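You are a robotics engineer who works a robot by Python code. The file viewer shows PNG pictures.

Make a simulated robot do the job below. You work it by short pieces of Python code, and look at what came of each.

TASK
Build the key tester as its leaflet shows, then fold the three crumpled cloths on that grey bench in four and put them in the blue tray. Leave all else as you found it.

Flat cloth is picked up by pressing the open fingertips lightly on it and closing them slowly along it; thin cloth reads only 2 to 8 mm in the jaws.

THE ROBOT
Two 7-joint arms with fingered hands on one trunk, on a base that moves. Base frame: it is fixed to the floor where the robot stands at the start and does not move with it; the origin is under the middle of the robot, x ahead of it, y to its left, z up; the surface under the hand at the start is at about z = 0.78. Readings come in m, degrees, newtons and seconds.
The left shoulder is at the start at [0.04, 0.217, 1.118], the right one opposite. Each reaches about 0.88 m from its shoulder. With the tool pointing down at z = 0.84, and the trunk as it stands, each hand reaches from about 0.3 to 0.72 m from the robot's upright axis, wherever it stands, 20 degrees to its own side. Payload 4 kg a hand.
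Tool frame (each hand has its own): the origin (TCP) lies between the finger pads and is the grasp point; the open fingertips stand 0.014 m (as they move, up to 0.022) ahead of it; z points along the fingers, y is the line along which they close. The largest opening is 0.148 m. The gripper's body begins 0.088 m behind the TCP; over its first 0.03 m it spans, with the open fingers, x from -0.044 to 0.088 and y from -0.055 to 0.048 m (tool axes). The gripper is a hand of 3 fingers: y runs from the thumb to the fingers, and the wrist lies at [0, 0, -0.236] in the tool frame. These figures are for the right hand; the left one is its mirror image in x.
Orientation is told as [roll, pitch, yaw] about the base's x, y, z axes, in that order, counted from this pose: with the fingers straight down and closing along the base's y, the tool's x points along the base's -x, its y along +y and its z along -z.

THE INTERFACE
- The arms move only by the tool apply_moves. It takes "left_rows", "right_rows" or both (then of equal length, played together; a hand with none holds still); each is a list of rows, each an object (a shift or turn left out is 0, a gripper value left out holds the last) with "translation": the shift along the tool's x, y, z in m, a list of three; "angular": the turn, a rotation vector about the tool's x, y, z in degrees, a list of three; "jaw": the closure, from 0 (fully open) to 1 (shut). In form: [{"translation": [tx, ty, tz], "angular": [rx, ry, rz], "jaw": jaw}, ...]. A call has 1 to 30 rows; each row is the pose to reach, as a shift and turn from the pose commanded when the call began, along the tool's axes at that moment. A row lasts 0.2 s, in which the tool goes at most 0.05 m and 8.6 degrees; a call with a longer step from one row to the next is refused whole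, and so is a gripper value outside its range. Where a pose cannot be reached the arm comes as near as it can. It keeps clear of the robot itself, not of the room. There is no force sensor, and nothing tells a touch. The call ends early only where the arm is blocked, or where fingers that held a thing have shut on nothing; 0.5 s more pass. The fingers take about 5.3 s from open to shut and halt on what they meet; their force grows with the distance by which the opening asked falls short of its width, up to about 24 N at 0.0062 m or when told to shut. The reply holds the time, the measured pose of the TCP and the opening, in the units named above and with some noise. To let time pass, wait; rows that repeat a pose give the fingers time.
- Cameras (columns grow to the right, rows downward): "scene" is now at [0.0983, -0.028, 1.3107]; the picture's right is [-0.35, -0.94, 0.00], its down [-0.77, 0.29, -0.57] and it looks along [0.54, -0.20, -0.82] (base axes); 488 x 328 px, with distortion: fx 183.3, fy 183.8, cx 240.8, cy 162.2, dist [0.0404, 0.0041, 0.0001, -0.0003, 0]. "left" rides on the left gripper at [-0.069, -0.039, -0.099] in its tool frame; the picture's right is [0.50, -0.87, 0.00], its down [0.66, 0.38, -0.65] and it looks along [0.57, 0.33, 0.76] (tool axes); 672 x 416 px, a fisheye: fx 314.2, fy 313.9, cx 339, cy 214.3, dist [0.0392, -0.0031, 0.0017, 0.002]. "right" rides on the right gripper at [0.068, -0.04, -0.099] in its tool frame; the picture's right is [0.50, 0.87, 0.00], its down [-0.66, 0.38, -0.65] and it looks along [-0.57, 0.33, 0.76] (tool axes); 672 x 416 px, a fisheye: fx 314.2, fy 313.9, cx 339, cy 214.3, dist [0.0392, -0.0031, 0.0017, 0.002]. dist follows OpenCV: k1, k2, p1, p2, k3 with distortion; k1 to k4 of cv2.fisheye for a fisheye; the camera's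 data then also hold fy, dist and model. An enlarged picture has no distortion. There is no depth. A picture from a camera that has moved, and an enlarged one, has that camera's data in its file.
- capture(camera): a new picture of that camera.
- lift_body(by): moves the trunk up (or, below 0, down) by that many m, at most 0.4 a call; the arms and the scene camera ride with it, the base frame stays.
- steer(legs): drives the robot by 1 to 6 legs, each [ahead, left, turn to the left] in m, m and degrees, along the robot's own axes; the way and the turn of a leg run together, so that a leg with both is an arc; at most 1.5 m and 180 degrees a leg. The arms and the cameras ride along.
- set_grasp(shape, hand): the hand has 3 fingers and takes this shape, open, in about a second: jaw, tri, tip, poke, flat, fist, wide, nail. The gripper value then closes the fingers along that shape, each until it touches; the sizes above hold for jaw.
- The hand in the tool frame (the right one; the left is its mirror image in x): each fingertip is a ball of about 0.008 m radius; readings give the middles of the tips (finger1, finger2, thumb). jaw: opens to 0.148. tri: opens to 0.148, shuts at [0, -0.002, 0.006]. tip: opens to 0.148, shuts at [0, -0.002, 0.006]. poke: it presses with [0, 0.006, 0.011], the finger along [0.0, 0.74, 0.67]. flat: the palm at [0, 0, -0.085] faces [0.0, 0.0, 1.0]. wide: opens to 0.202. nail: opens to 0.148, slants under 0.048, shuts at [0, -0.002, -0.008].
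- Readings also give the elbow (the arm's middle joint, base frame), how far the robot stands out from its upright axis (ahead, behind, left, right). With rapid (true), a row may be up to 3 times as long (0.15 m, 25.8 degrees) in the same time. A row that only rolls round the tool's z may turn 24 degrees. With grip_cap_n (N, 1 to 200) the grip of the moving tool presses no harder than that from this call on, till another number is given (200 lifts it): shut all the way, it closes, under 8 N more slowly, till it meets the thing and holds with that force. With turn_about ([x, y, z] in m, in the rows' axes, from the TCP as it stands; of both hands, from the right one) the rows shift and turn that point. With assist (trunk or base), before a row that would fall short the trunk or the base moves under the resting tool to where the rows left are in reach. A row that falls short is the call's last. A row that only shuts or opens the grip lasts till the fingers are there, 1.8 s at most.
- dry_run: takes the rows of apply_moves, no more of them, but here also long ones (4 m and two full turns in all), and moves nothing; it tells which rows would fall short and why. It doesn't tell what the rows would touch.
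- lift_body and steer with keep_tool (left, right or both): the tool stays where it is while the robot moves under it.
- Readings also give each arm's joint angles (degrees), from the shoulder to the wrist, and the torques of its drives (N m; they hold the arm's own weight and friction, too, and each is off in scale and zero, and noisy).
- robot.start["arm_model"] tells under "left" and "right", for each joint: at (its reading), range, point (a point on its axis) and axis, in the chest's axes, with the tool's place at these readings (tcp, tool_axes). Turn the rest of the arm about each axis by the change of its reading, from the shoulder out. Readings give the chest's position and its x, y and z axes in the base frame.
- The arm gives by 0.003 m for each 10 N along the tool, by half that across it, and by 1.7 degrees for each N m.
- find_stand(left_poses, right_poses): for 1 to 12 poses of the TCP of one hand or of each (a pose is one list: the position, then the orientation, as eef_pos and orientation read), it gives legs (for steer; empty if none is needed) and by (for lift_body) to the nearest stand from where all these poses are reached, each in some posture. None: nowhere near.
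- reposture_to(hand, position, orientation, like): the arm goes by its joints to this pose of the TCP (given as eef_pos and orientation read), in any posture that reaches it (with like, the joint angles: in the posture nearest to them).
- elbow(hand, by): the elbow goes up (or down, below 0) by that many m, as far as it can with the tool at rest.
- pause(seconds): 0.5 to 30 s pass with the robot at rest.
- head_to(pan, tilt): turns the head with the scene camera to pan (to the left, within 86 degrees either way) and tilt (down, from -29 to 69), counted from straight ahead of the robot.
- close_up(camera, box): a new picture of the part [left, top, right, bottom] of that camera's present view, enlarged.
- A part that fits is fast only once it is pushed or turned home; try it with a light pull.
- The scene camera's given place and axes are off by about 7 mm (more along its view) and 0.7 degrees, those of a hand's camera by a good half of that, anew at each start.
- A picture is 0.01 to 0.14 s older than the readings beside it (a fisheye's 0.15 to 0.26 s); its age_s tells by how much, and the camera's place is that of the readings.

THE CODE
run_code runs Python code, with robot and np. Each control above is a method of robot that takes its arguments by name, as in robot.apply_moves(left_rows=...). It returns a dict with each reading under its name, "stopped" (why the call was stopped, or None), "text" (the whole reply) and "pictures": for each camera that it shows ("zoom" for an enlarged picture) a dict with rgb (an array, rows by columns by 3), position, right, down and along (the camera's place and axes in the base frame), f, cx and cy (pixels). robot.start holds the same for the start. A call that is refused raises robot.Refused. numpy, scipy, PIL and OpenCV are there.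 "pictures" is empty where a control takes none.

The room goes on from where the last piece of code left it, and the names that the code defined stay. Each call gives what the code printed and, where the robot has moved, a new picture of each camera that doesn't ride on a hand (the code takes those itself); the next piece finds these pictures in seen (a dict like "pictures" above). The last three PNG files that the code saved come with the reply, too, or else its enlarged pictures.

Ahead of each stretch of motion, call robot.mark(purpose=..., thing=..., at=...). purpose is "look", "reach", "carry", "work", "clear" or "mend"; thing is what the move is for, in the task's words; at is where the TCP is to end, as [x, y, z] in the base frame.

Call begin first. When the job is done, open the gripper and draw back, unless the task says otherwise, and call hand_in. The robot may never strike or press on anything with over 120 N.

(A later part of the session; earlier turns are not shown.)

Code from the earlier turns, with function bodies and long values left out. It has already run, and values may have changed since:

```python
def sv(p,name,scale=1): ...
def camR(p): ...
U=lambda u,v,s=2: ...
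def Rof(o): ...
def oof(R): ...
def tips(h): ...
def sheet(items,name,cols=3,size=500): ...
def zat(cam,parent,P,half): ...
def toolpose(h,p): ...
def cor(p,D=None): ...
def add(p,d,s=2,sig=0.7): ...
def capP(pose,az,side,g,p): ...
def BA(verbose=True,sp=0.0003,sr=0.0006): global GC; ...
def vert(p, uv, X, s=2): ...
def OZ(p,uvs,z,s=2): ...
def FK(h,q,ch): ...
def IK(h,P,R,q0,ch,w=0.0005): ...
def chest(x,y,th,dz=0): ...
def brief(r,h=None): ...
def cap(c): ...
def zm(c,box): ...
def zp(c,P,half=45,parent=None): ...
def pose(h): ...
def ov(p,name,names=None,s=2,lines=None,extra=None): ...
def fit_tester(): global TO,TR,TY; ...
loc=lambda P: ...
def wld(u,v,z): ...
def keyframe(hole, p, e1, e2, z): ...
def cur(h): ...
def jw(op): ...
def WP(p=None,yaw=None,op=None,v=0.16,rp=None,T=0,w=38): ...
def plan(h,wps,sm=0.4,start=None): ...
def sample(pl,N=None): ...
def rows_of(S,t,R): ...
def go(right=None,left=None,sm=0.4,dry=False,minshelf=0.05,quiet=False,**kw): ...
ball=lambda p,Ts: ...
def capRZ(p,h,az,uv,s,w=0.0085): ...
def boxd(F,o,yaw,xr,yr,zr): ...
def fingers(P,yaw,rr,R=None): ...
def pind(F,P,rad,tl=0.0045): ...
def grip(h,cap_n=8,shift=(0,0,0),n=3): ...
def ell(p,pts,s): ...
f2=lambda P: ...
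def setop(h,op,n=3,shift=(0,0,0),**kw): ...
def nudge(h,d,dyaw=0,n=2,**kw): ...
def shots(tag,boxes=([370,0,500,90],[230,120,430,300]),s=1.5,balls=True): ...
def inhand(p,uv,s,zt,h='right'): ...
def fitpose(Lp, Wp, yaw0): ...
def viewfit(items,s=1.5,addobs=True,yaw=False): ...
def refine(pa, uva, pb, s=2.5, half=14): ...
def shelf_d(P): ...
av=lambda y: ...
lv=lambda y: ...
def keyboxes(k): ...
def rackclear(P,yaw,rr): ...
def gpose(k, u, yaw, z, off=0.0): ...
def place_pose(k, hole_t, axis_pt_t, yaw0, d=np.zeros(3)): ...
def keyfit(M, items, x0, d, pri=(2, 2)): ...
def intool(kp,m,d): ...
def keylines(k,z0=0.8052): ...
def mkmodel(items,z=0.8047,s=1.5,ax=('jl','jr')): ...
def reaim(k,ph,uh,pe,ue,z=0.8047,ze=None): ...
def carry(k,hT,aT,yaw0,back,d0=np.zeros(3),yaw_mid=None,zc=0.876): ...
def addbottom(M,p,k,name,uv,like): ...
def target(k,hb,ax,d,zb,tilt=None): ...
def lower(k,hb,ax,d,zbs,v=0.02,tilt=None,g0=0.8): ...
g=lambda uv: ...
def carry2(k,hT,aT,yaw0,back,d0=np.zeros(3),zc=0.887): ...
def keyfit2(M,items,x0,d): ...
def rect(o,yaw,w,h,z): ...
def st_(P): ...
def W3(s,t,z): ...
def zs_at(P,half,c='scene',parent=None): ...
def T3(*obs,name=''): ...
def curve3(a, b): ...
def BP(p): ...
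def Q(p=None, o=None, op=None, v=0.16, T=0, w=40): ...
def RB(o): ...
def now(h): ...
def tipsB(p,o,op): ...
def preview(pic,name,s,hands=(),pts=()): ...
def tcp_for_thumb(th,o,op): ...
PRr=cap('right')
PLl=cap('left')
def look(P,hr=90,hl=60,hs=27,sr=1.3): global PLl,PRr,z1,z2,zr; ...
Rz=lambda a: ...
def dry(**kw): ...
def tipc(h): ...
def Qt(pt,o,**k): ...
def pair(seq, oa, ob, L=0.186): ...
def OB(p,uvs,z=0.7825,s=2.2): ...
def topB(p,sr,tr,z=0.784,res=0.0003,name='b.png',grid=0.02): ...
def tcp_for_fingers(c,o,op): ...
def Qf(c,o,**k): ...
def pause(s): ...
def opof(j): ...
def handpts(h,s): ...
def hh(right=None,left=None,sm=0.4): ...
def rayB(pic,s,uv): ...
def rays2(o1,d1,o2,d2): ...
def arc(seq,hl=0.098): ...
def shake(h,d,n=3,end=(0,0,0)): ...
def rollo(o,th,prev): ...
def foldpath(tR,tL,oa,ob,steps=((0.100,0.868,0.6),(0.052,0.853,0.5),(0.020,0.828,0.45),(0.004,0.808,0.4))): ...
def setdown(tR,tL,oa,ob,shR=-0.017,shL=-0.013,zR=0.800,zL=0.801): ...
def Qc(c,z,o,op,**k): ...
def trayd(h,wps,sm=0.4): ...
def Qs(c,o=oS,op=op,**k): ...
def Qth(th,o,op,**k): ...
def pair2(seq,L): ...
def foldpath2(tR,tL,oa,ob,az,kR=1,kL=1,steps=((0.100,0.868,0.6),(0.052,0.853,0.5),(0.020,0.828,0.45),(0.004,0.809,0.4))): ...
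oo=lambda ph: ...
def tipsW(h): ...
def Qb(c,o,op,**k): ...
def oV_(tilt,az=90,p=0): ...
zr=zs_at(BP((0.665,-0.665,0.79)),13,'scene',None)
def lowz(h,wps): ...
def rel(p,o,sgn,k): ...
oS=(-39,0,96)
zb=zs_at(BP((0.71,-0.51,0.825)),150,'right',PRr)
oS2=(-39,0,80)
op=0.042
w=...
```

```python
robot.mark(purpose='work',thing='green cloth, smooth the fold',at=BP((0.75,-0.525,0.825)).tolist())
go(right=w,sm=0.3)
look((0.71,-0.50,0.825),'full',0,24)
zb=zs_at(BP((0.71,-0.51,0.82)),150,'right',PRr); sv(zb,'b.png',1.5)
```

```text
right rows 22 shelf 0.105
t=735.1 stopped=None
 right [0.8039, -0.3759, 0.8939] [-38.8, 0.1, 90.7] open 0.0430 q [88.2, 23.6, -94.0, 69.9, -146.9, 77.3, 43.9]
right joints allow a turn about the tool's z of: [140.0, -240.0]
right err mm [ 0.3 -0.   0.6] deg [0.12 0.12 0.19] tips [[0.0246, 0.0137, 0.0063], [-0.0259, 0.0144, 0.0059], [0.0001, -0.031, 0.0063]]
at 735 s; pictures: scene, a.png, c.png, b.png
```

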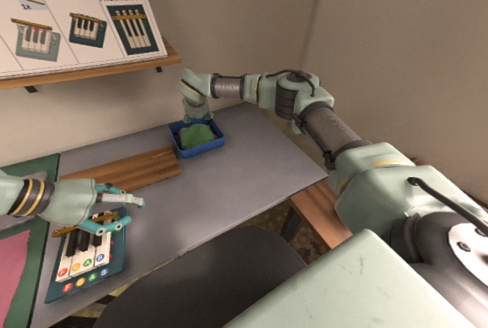

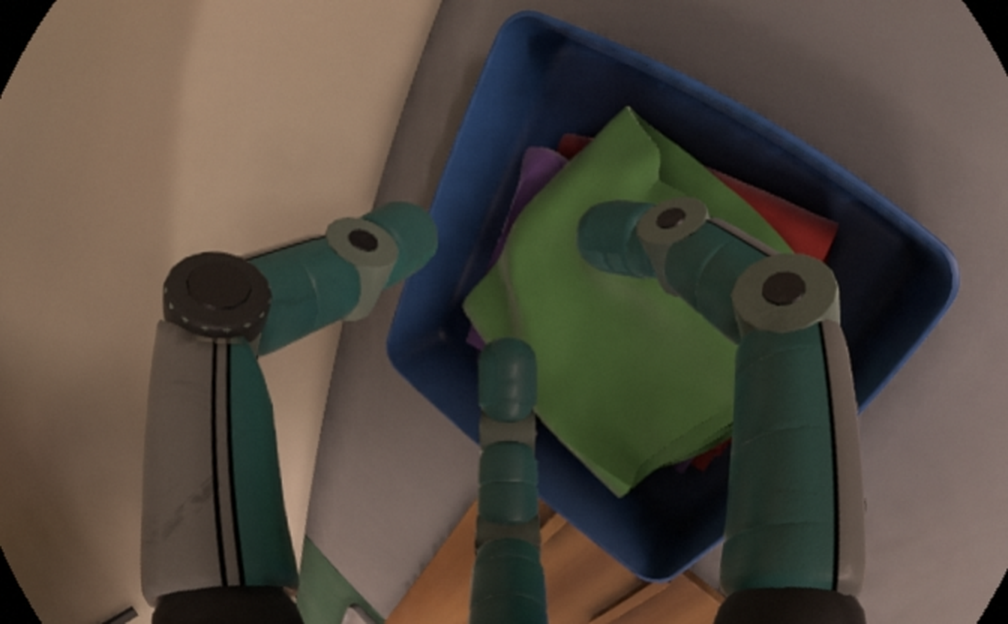

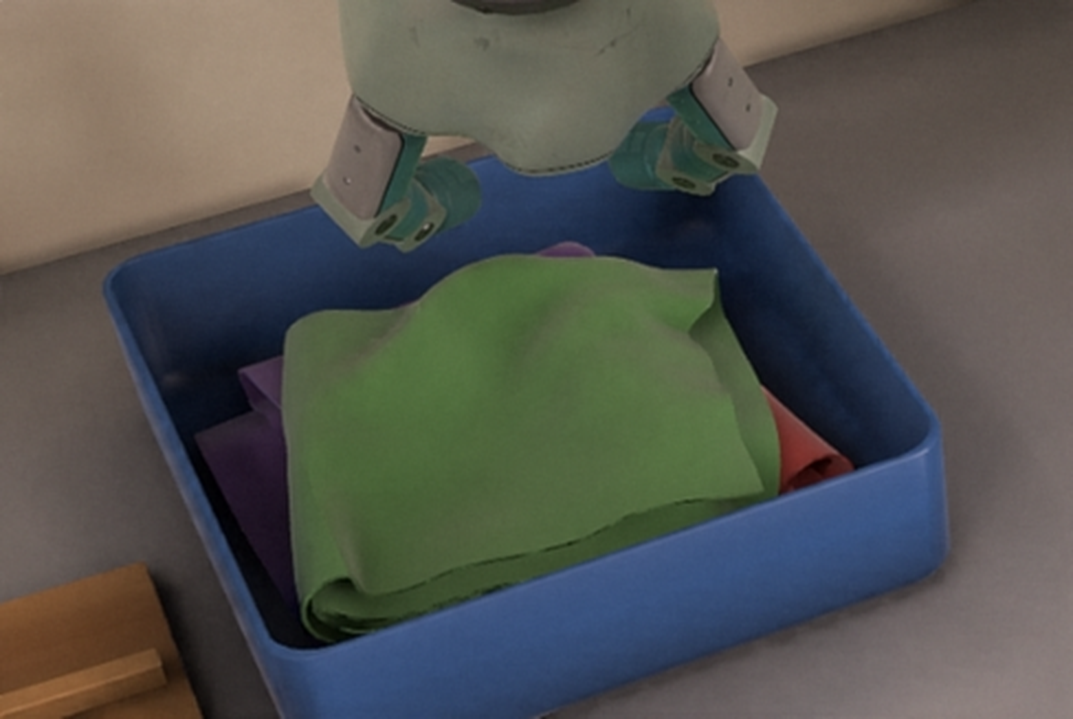

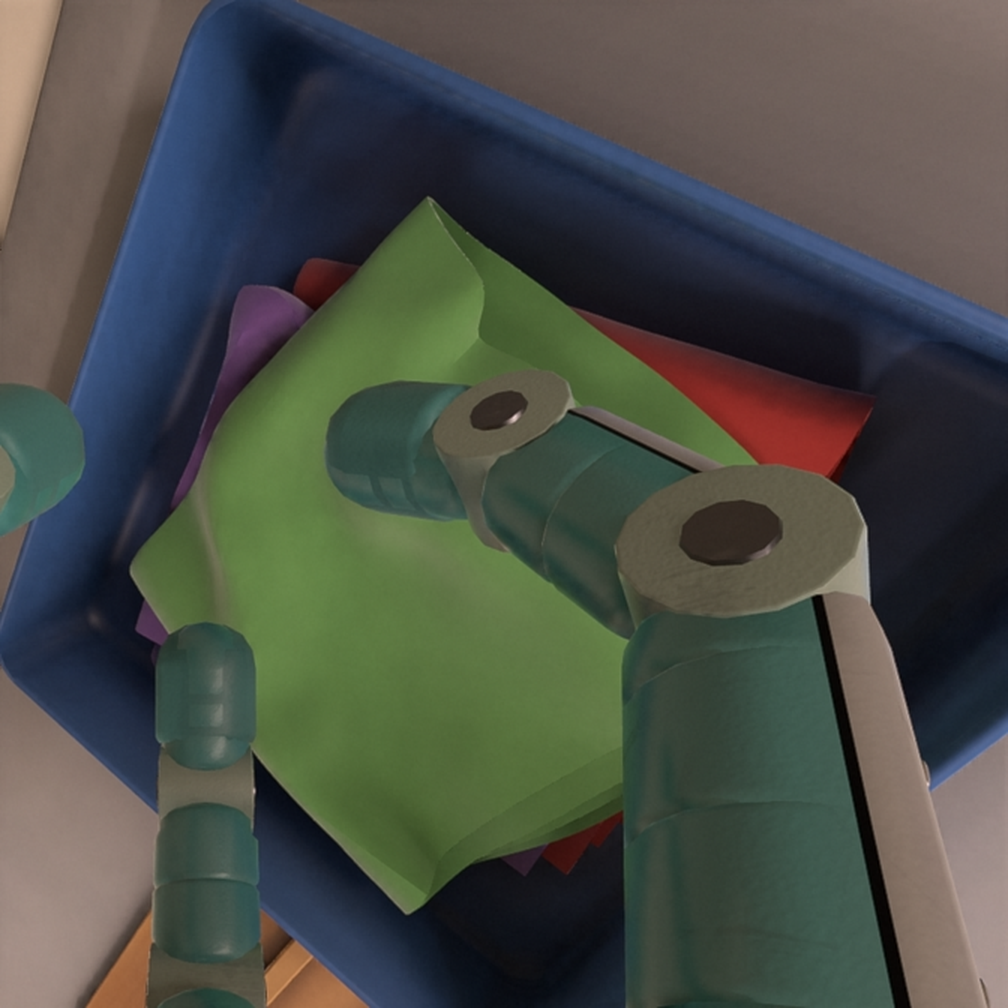

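```python
zl=zs_at(BP((0.70,-0.49,0.82)),55,'left',PLl); sv(zl,'a.png',1.5)
T3((zb,1.5,(429,198)),(zr,2.2,(717,269)),name='far right')
T3((zb,1.5,(130,568)),(zr,2.2,(290,328)),name='far-left')
T3((zb,1.5,(408,912)),(zr,2.2,(303,608)),name='near-left')
T3((zb,1.5,(440,860)),(zr,2.2,(365,596)),name='near-left top')
curve3((zb,1.5,[(370,262),(310,320),(260,372),(220,420),(195,480)]),(zr,2.2,[(717,269),(660,270),(610,258),(520,254),(470,264),(430,288),(410,306),(330,310)]))
print(st_(PRr['position']),st_(PLl['position']))
```

```text
far right [ 0.7487 -0.5688  0.8074] err mm [0.4 0.4]
far-left [ 0.7804 -0.4452  0.8079] err mm [0.4 0.4]
near-left [ 0.658  -0.4141  0.8096] err mm [0.2 0.2]
near-left top [ 0.6602 -0.4309  0.8046] err mm [0.4 0.4]
(370, 262) [[0.753, -0.553, 0.81]]
(310, 320) [[0.757, -0.537, 0.817]]
(260, 372) [[0.762, -0.522, 0.82]]
(220, 420) [[0.766, -0.507, 0.822]]
(195, 480) [[0.767, -0.488, 0.818]]
[ 0.68   -0.5778  0.9964] [ 0.4265 -0.117   0.9499]
at 735 s; pictures: a.png
```

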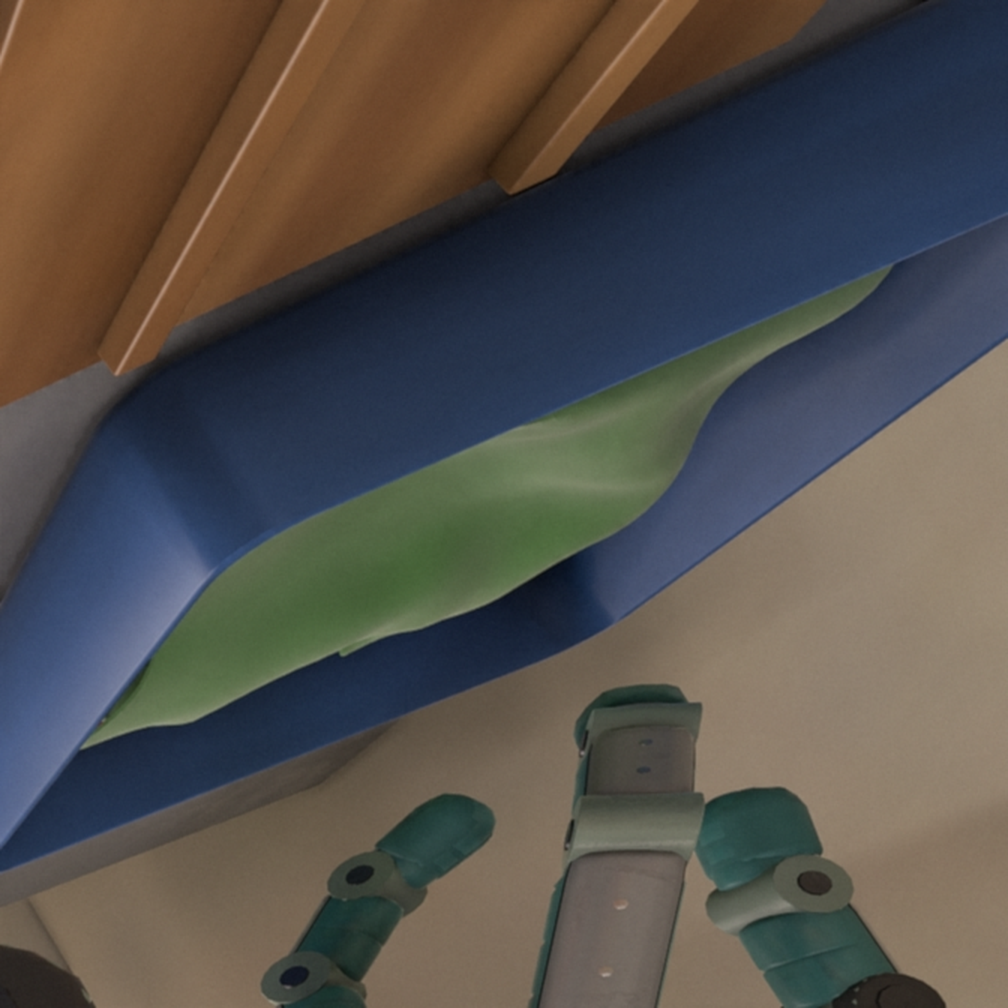

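```python
wr=[Qt((0.62,-0.545,0.945),(-33,0,84),op=0.08,T=1.4),Qt((0.46,-0.60,0.99),(-25,0,80),op=0.148,T=2.5)]
wl=[Qt((0.36,-0.24,1.0),(0,30,95),op=0.148,T=3.9)]
print(dry(right=wr,left=wl),hh(wr,wl).min(),trayd('right',wr).min())
```

```text
every row is in reach 226 60
at 735 s; pictures: scene
```

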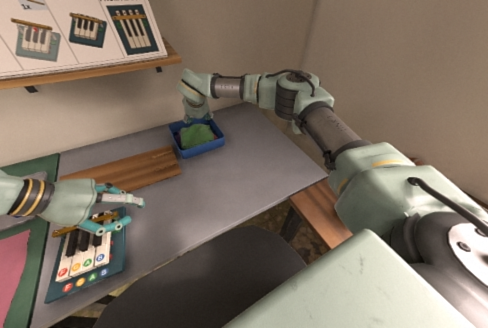

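```python
robot.mark(purpose='clear',thing='cloths in the blue tray',at=BP((0.46,-0.60,0.99)).tolist())
go(right=wr,left=wl,sm=0.5)
look((0.71,-0.495,0.81),70,0,24,sr=1.5)
zt_=zs_at(BP((0.405,-0.09,0.81)),40,'scene',None); sv(zt_,'b.png',2.2)
```

```text
left rows 22 shelf 0.299
right rows 22 shelf 0.112
t=740.8 stopped=None
 left [0.3949, -0.1695, 1.0024] [0.1, 30.3, 105.4] open 0.1467 q [108.4, 50.7, -94.0, 128.2, -89.9, 71.6, 60.9]
 right [0.558, -0.5069, 0.9919] [-24.8, -0.3, 90.5] open 0.1477 q [108.5, 55.3, -94.7, 125.8, -133.9, 106.6, 46.7]
left joints allow a turn about the tool's z of: [230.0, -110.0]
right joints allow a turn about the tool's z of: [150.0, -240.0]
left err mm [0.  0.1 0.5] deg [-0.03  0.3  -0.08] tips [[-0.0706, 0.0409, 0.006], [0.0712, 0.0414, 0.0065], [-0.0002, -0.0825, 0.0054]]
right err mm [-0.5 -0.8 -0.3] deg [ 0.07 -0.3   0.04] tips [[0.0712, 0.0408, 0.0059], [-0.0717, 0.0417, 0.0068], [0.0, -0.0826, 0.0061]]
at 741 s; pictures: scene, a.png, c.png, b.png
```

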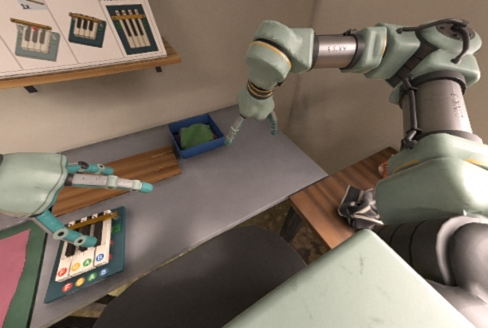

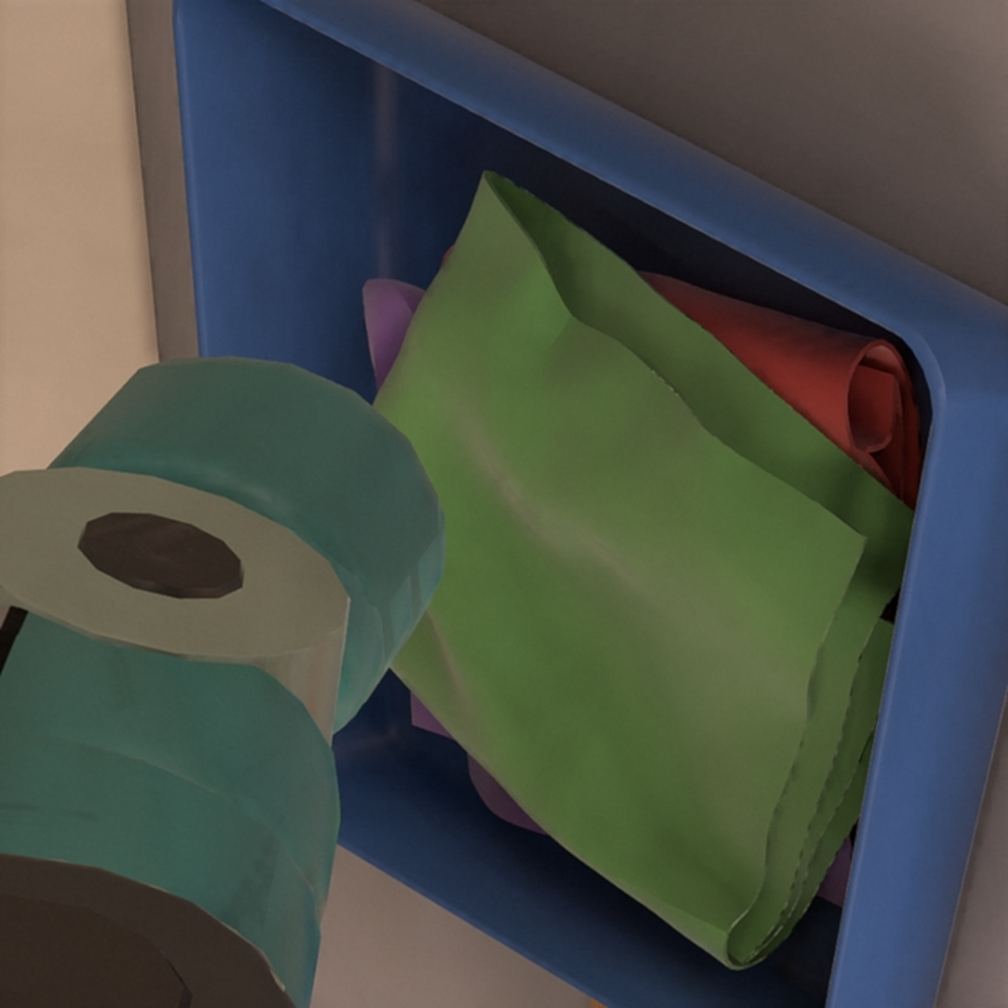

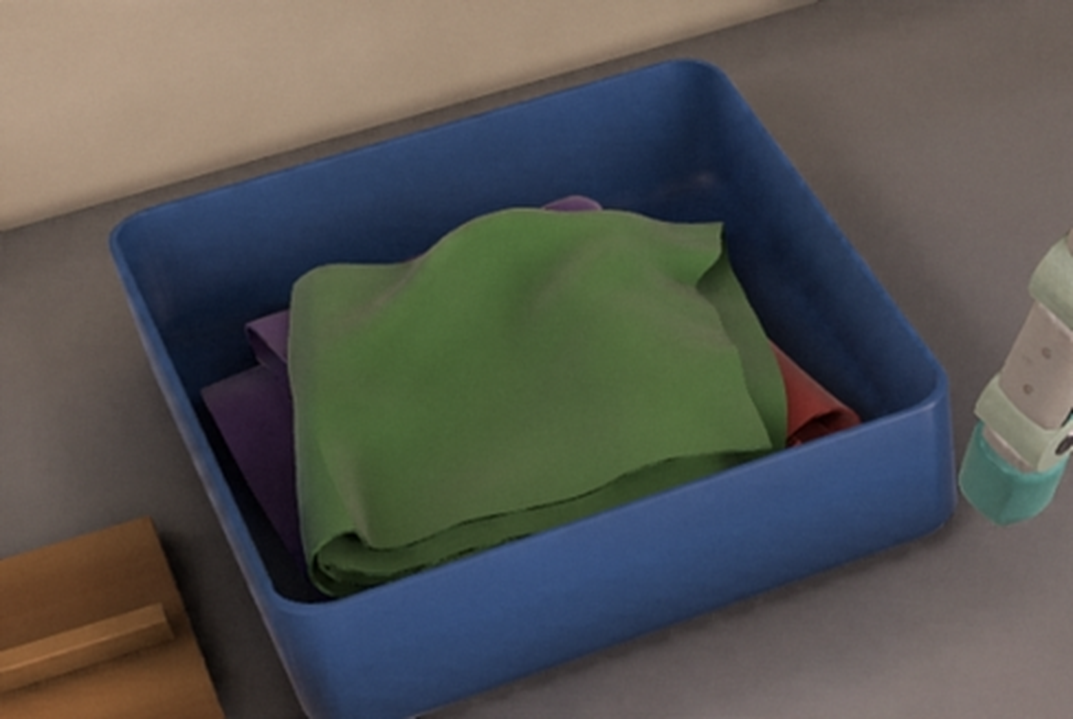

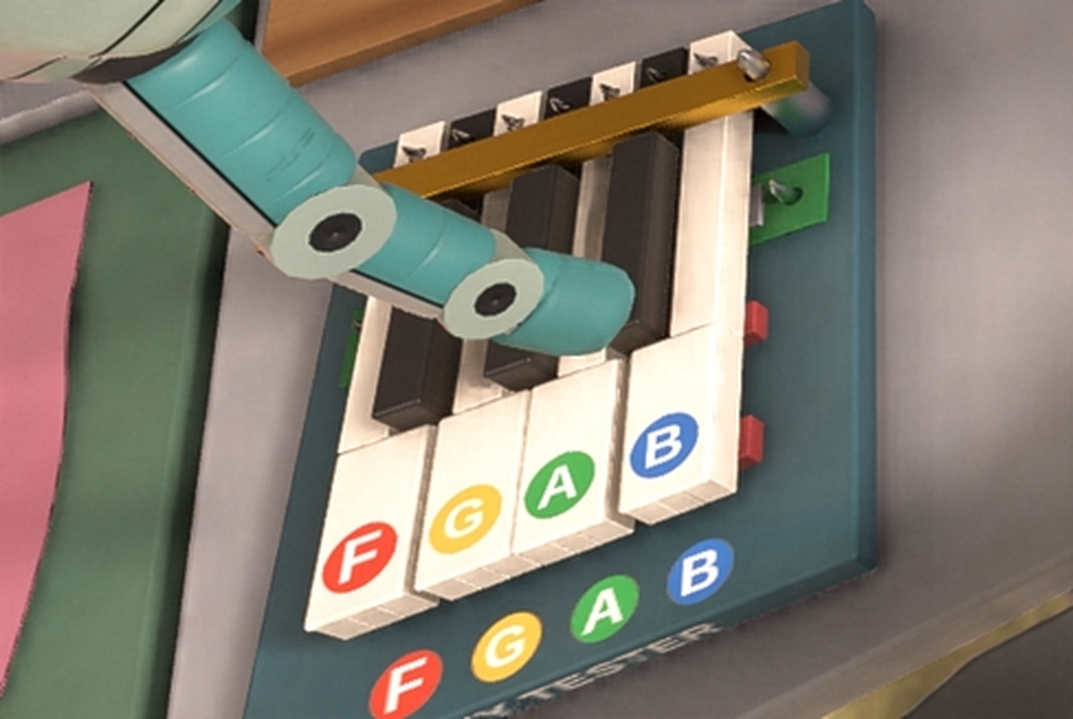

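```python
r=robot.close_up(camera='scene',box=[0,0,165,100]); sv(r['pictures']['zoom'],'a.png',2.2)
sv(PLl,'b.png',1.5)
sv(cap('scene'),'c.png',2.2)
```

```text
at 741 s; pictures: a.png, b.png, c.png
```

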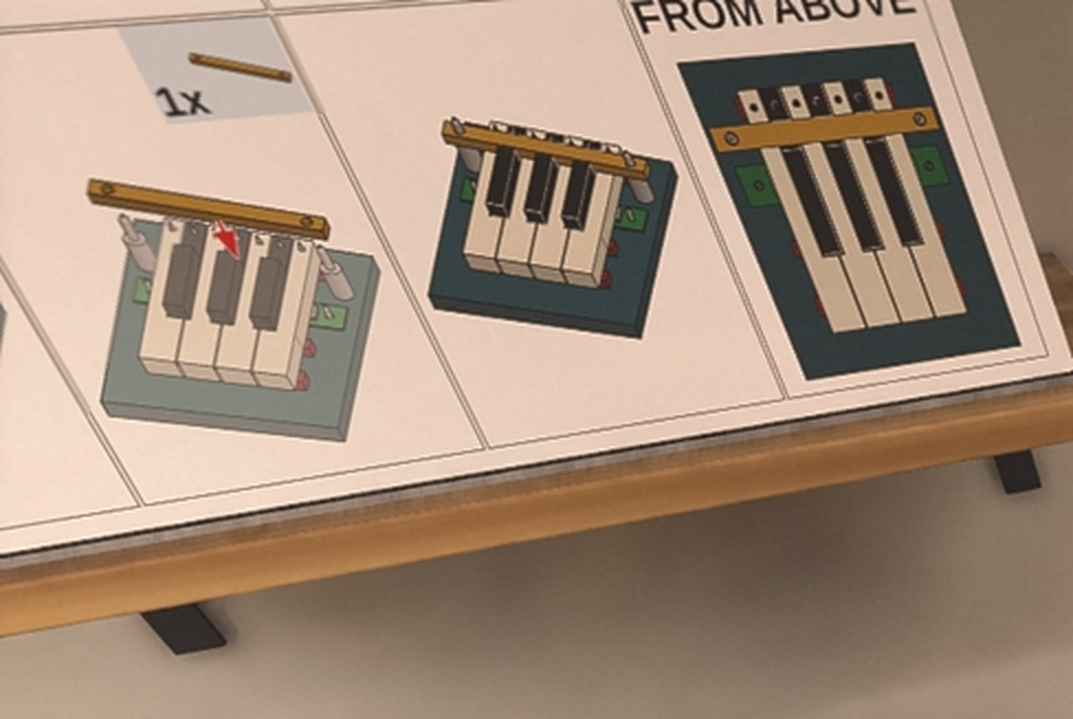

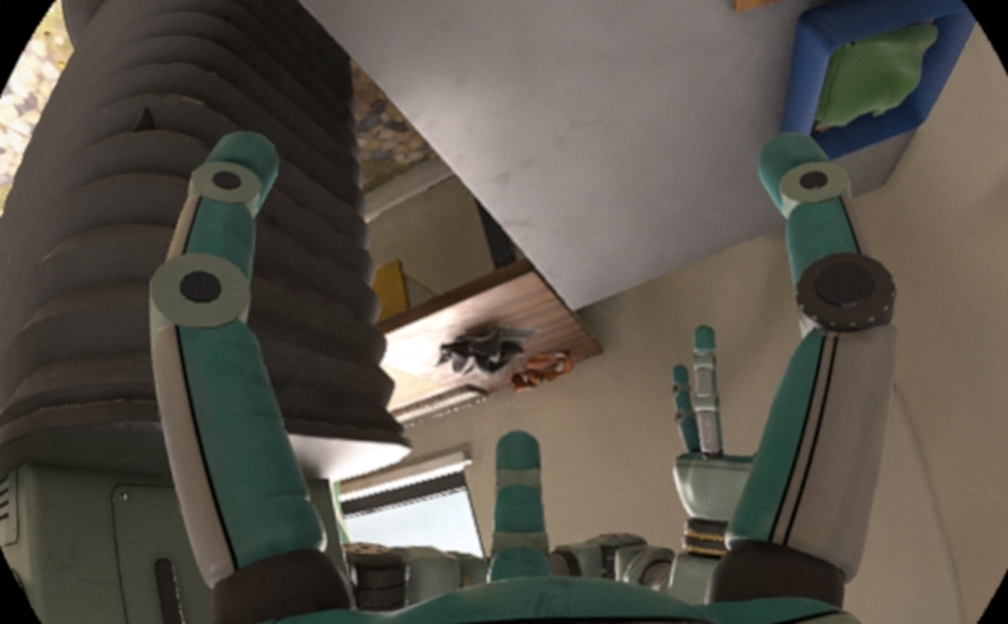

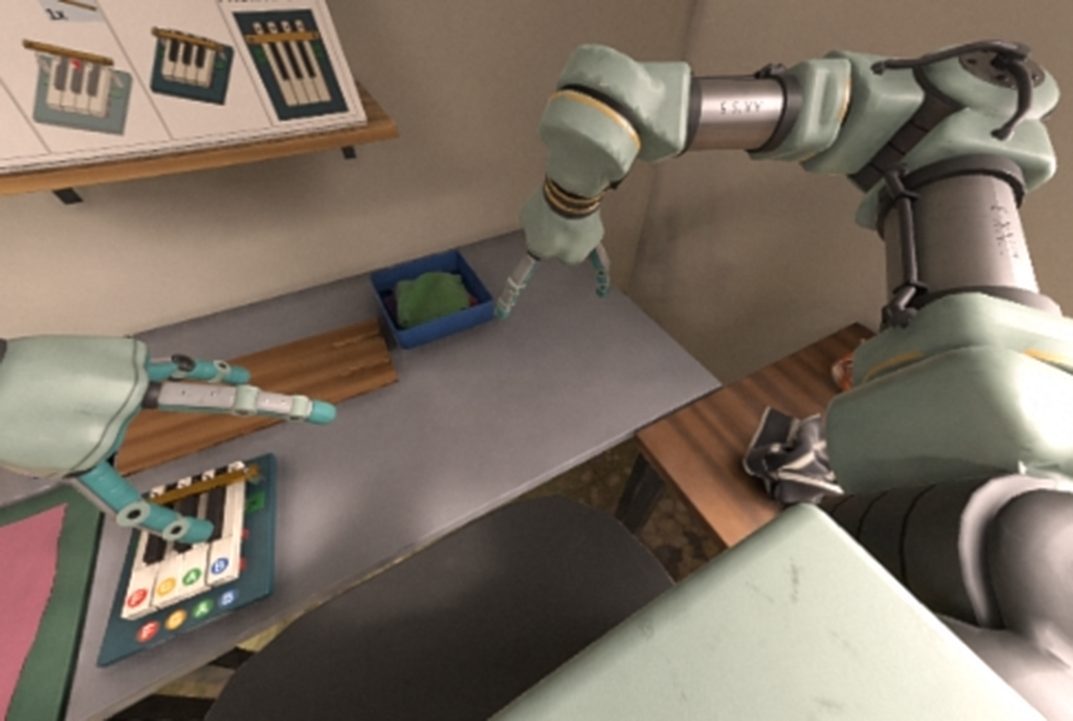

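Request:
hand_in()

```text
Handed in.
```

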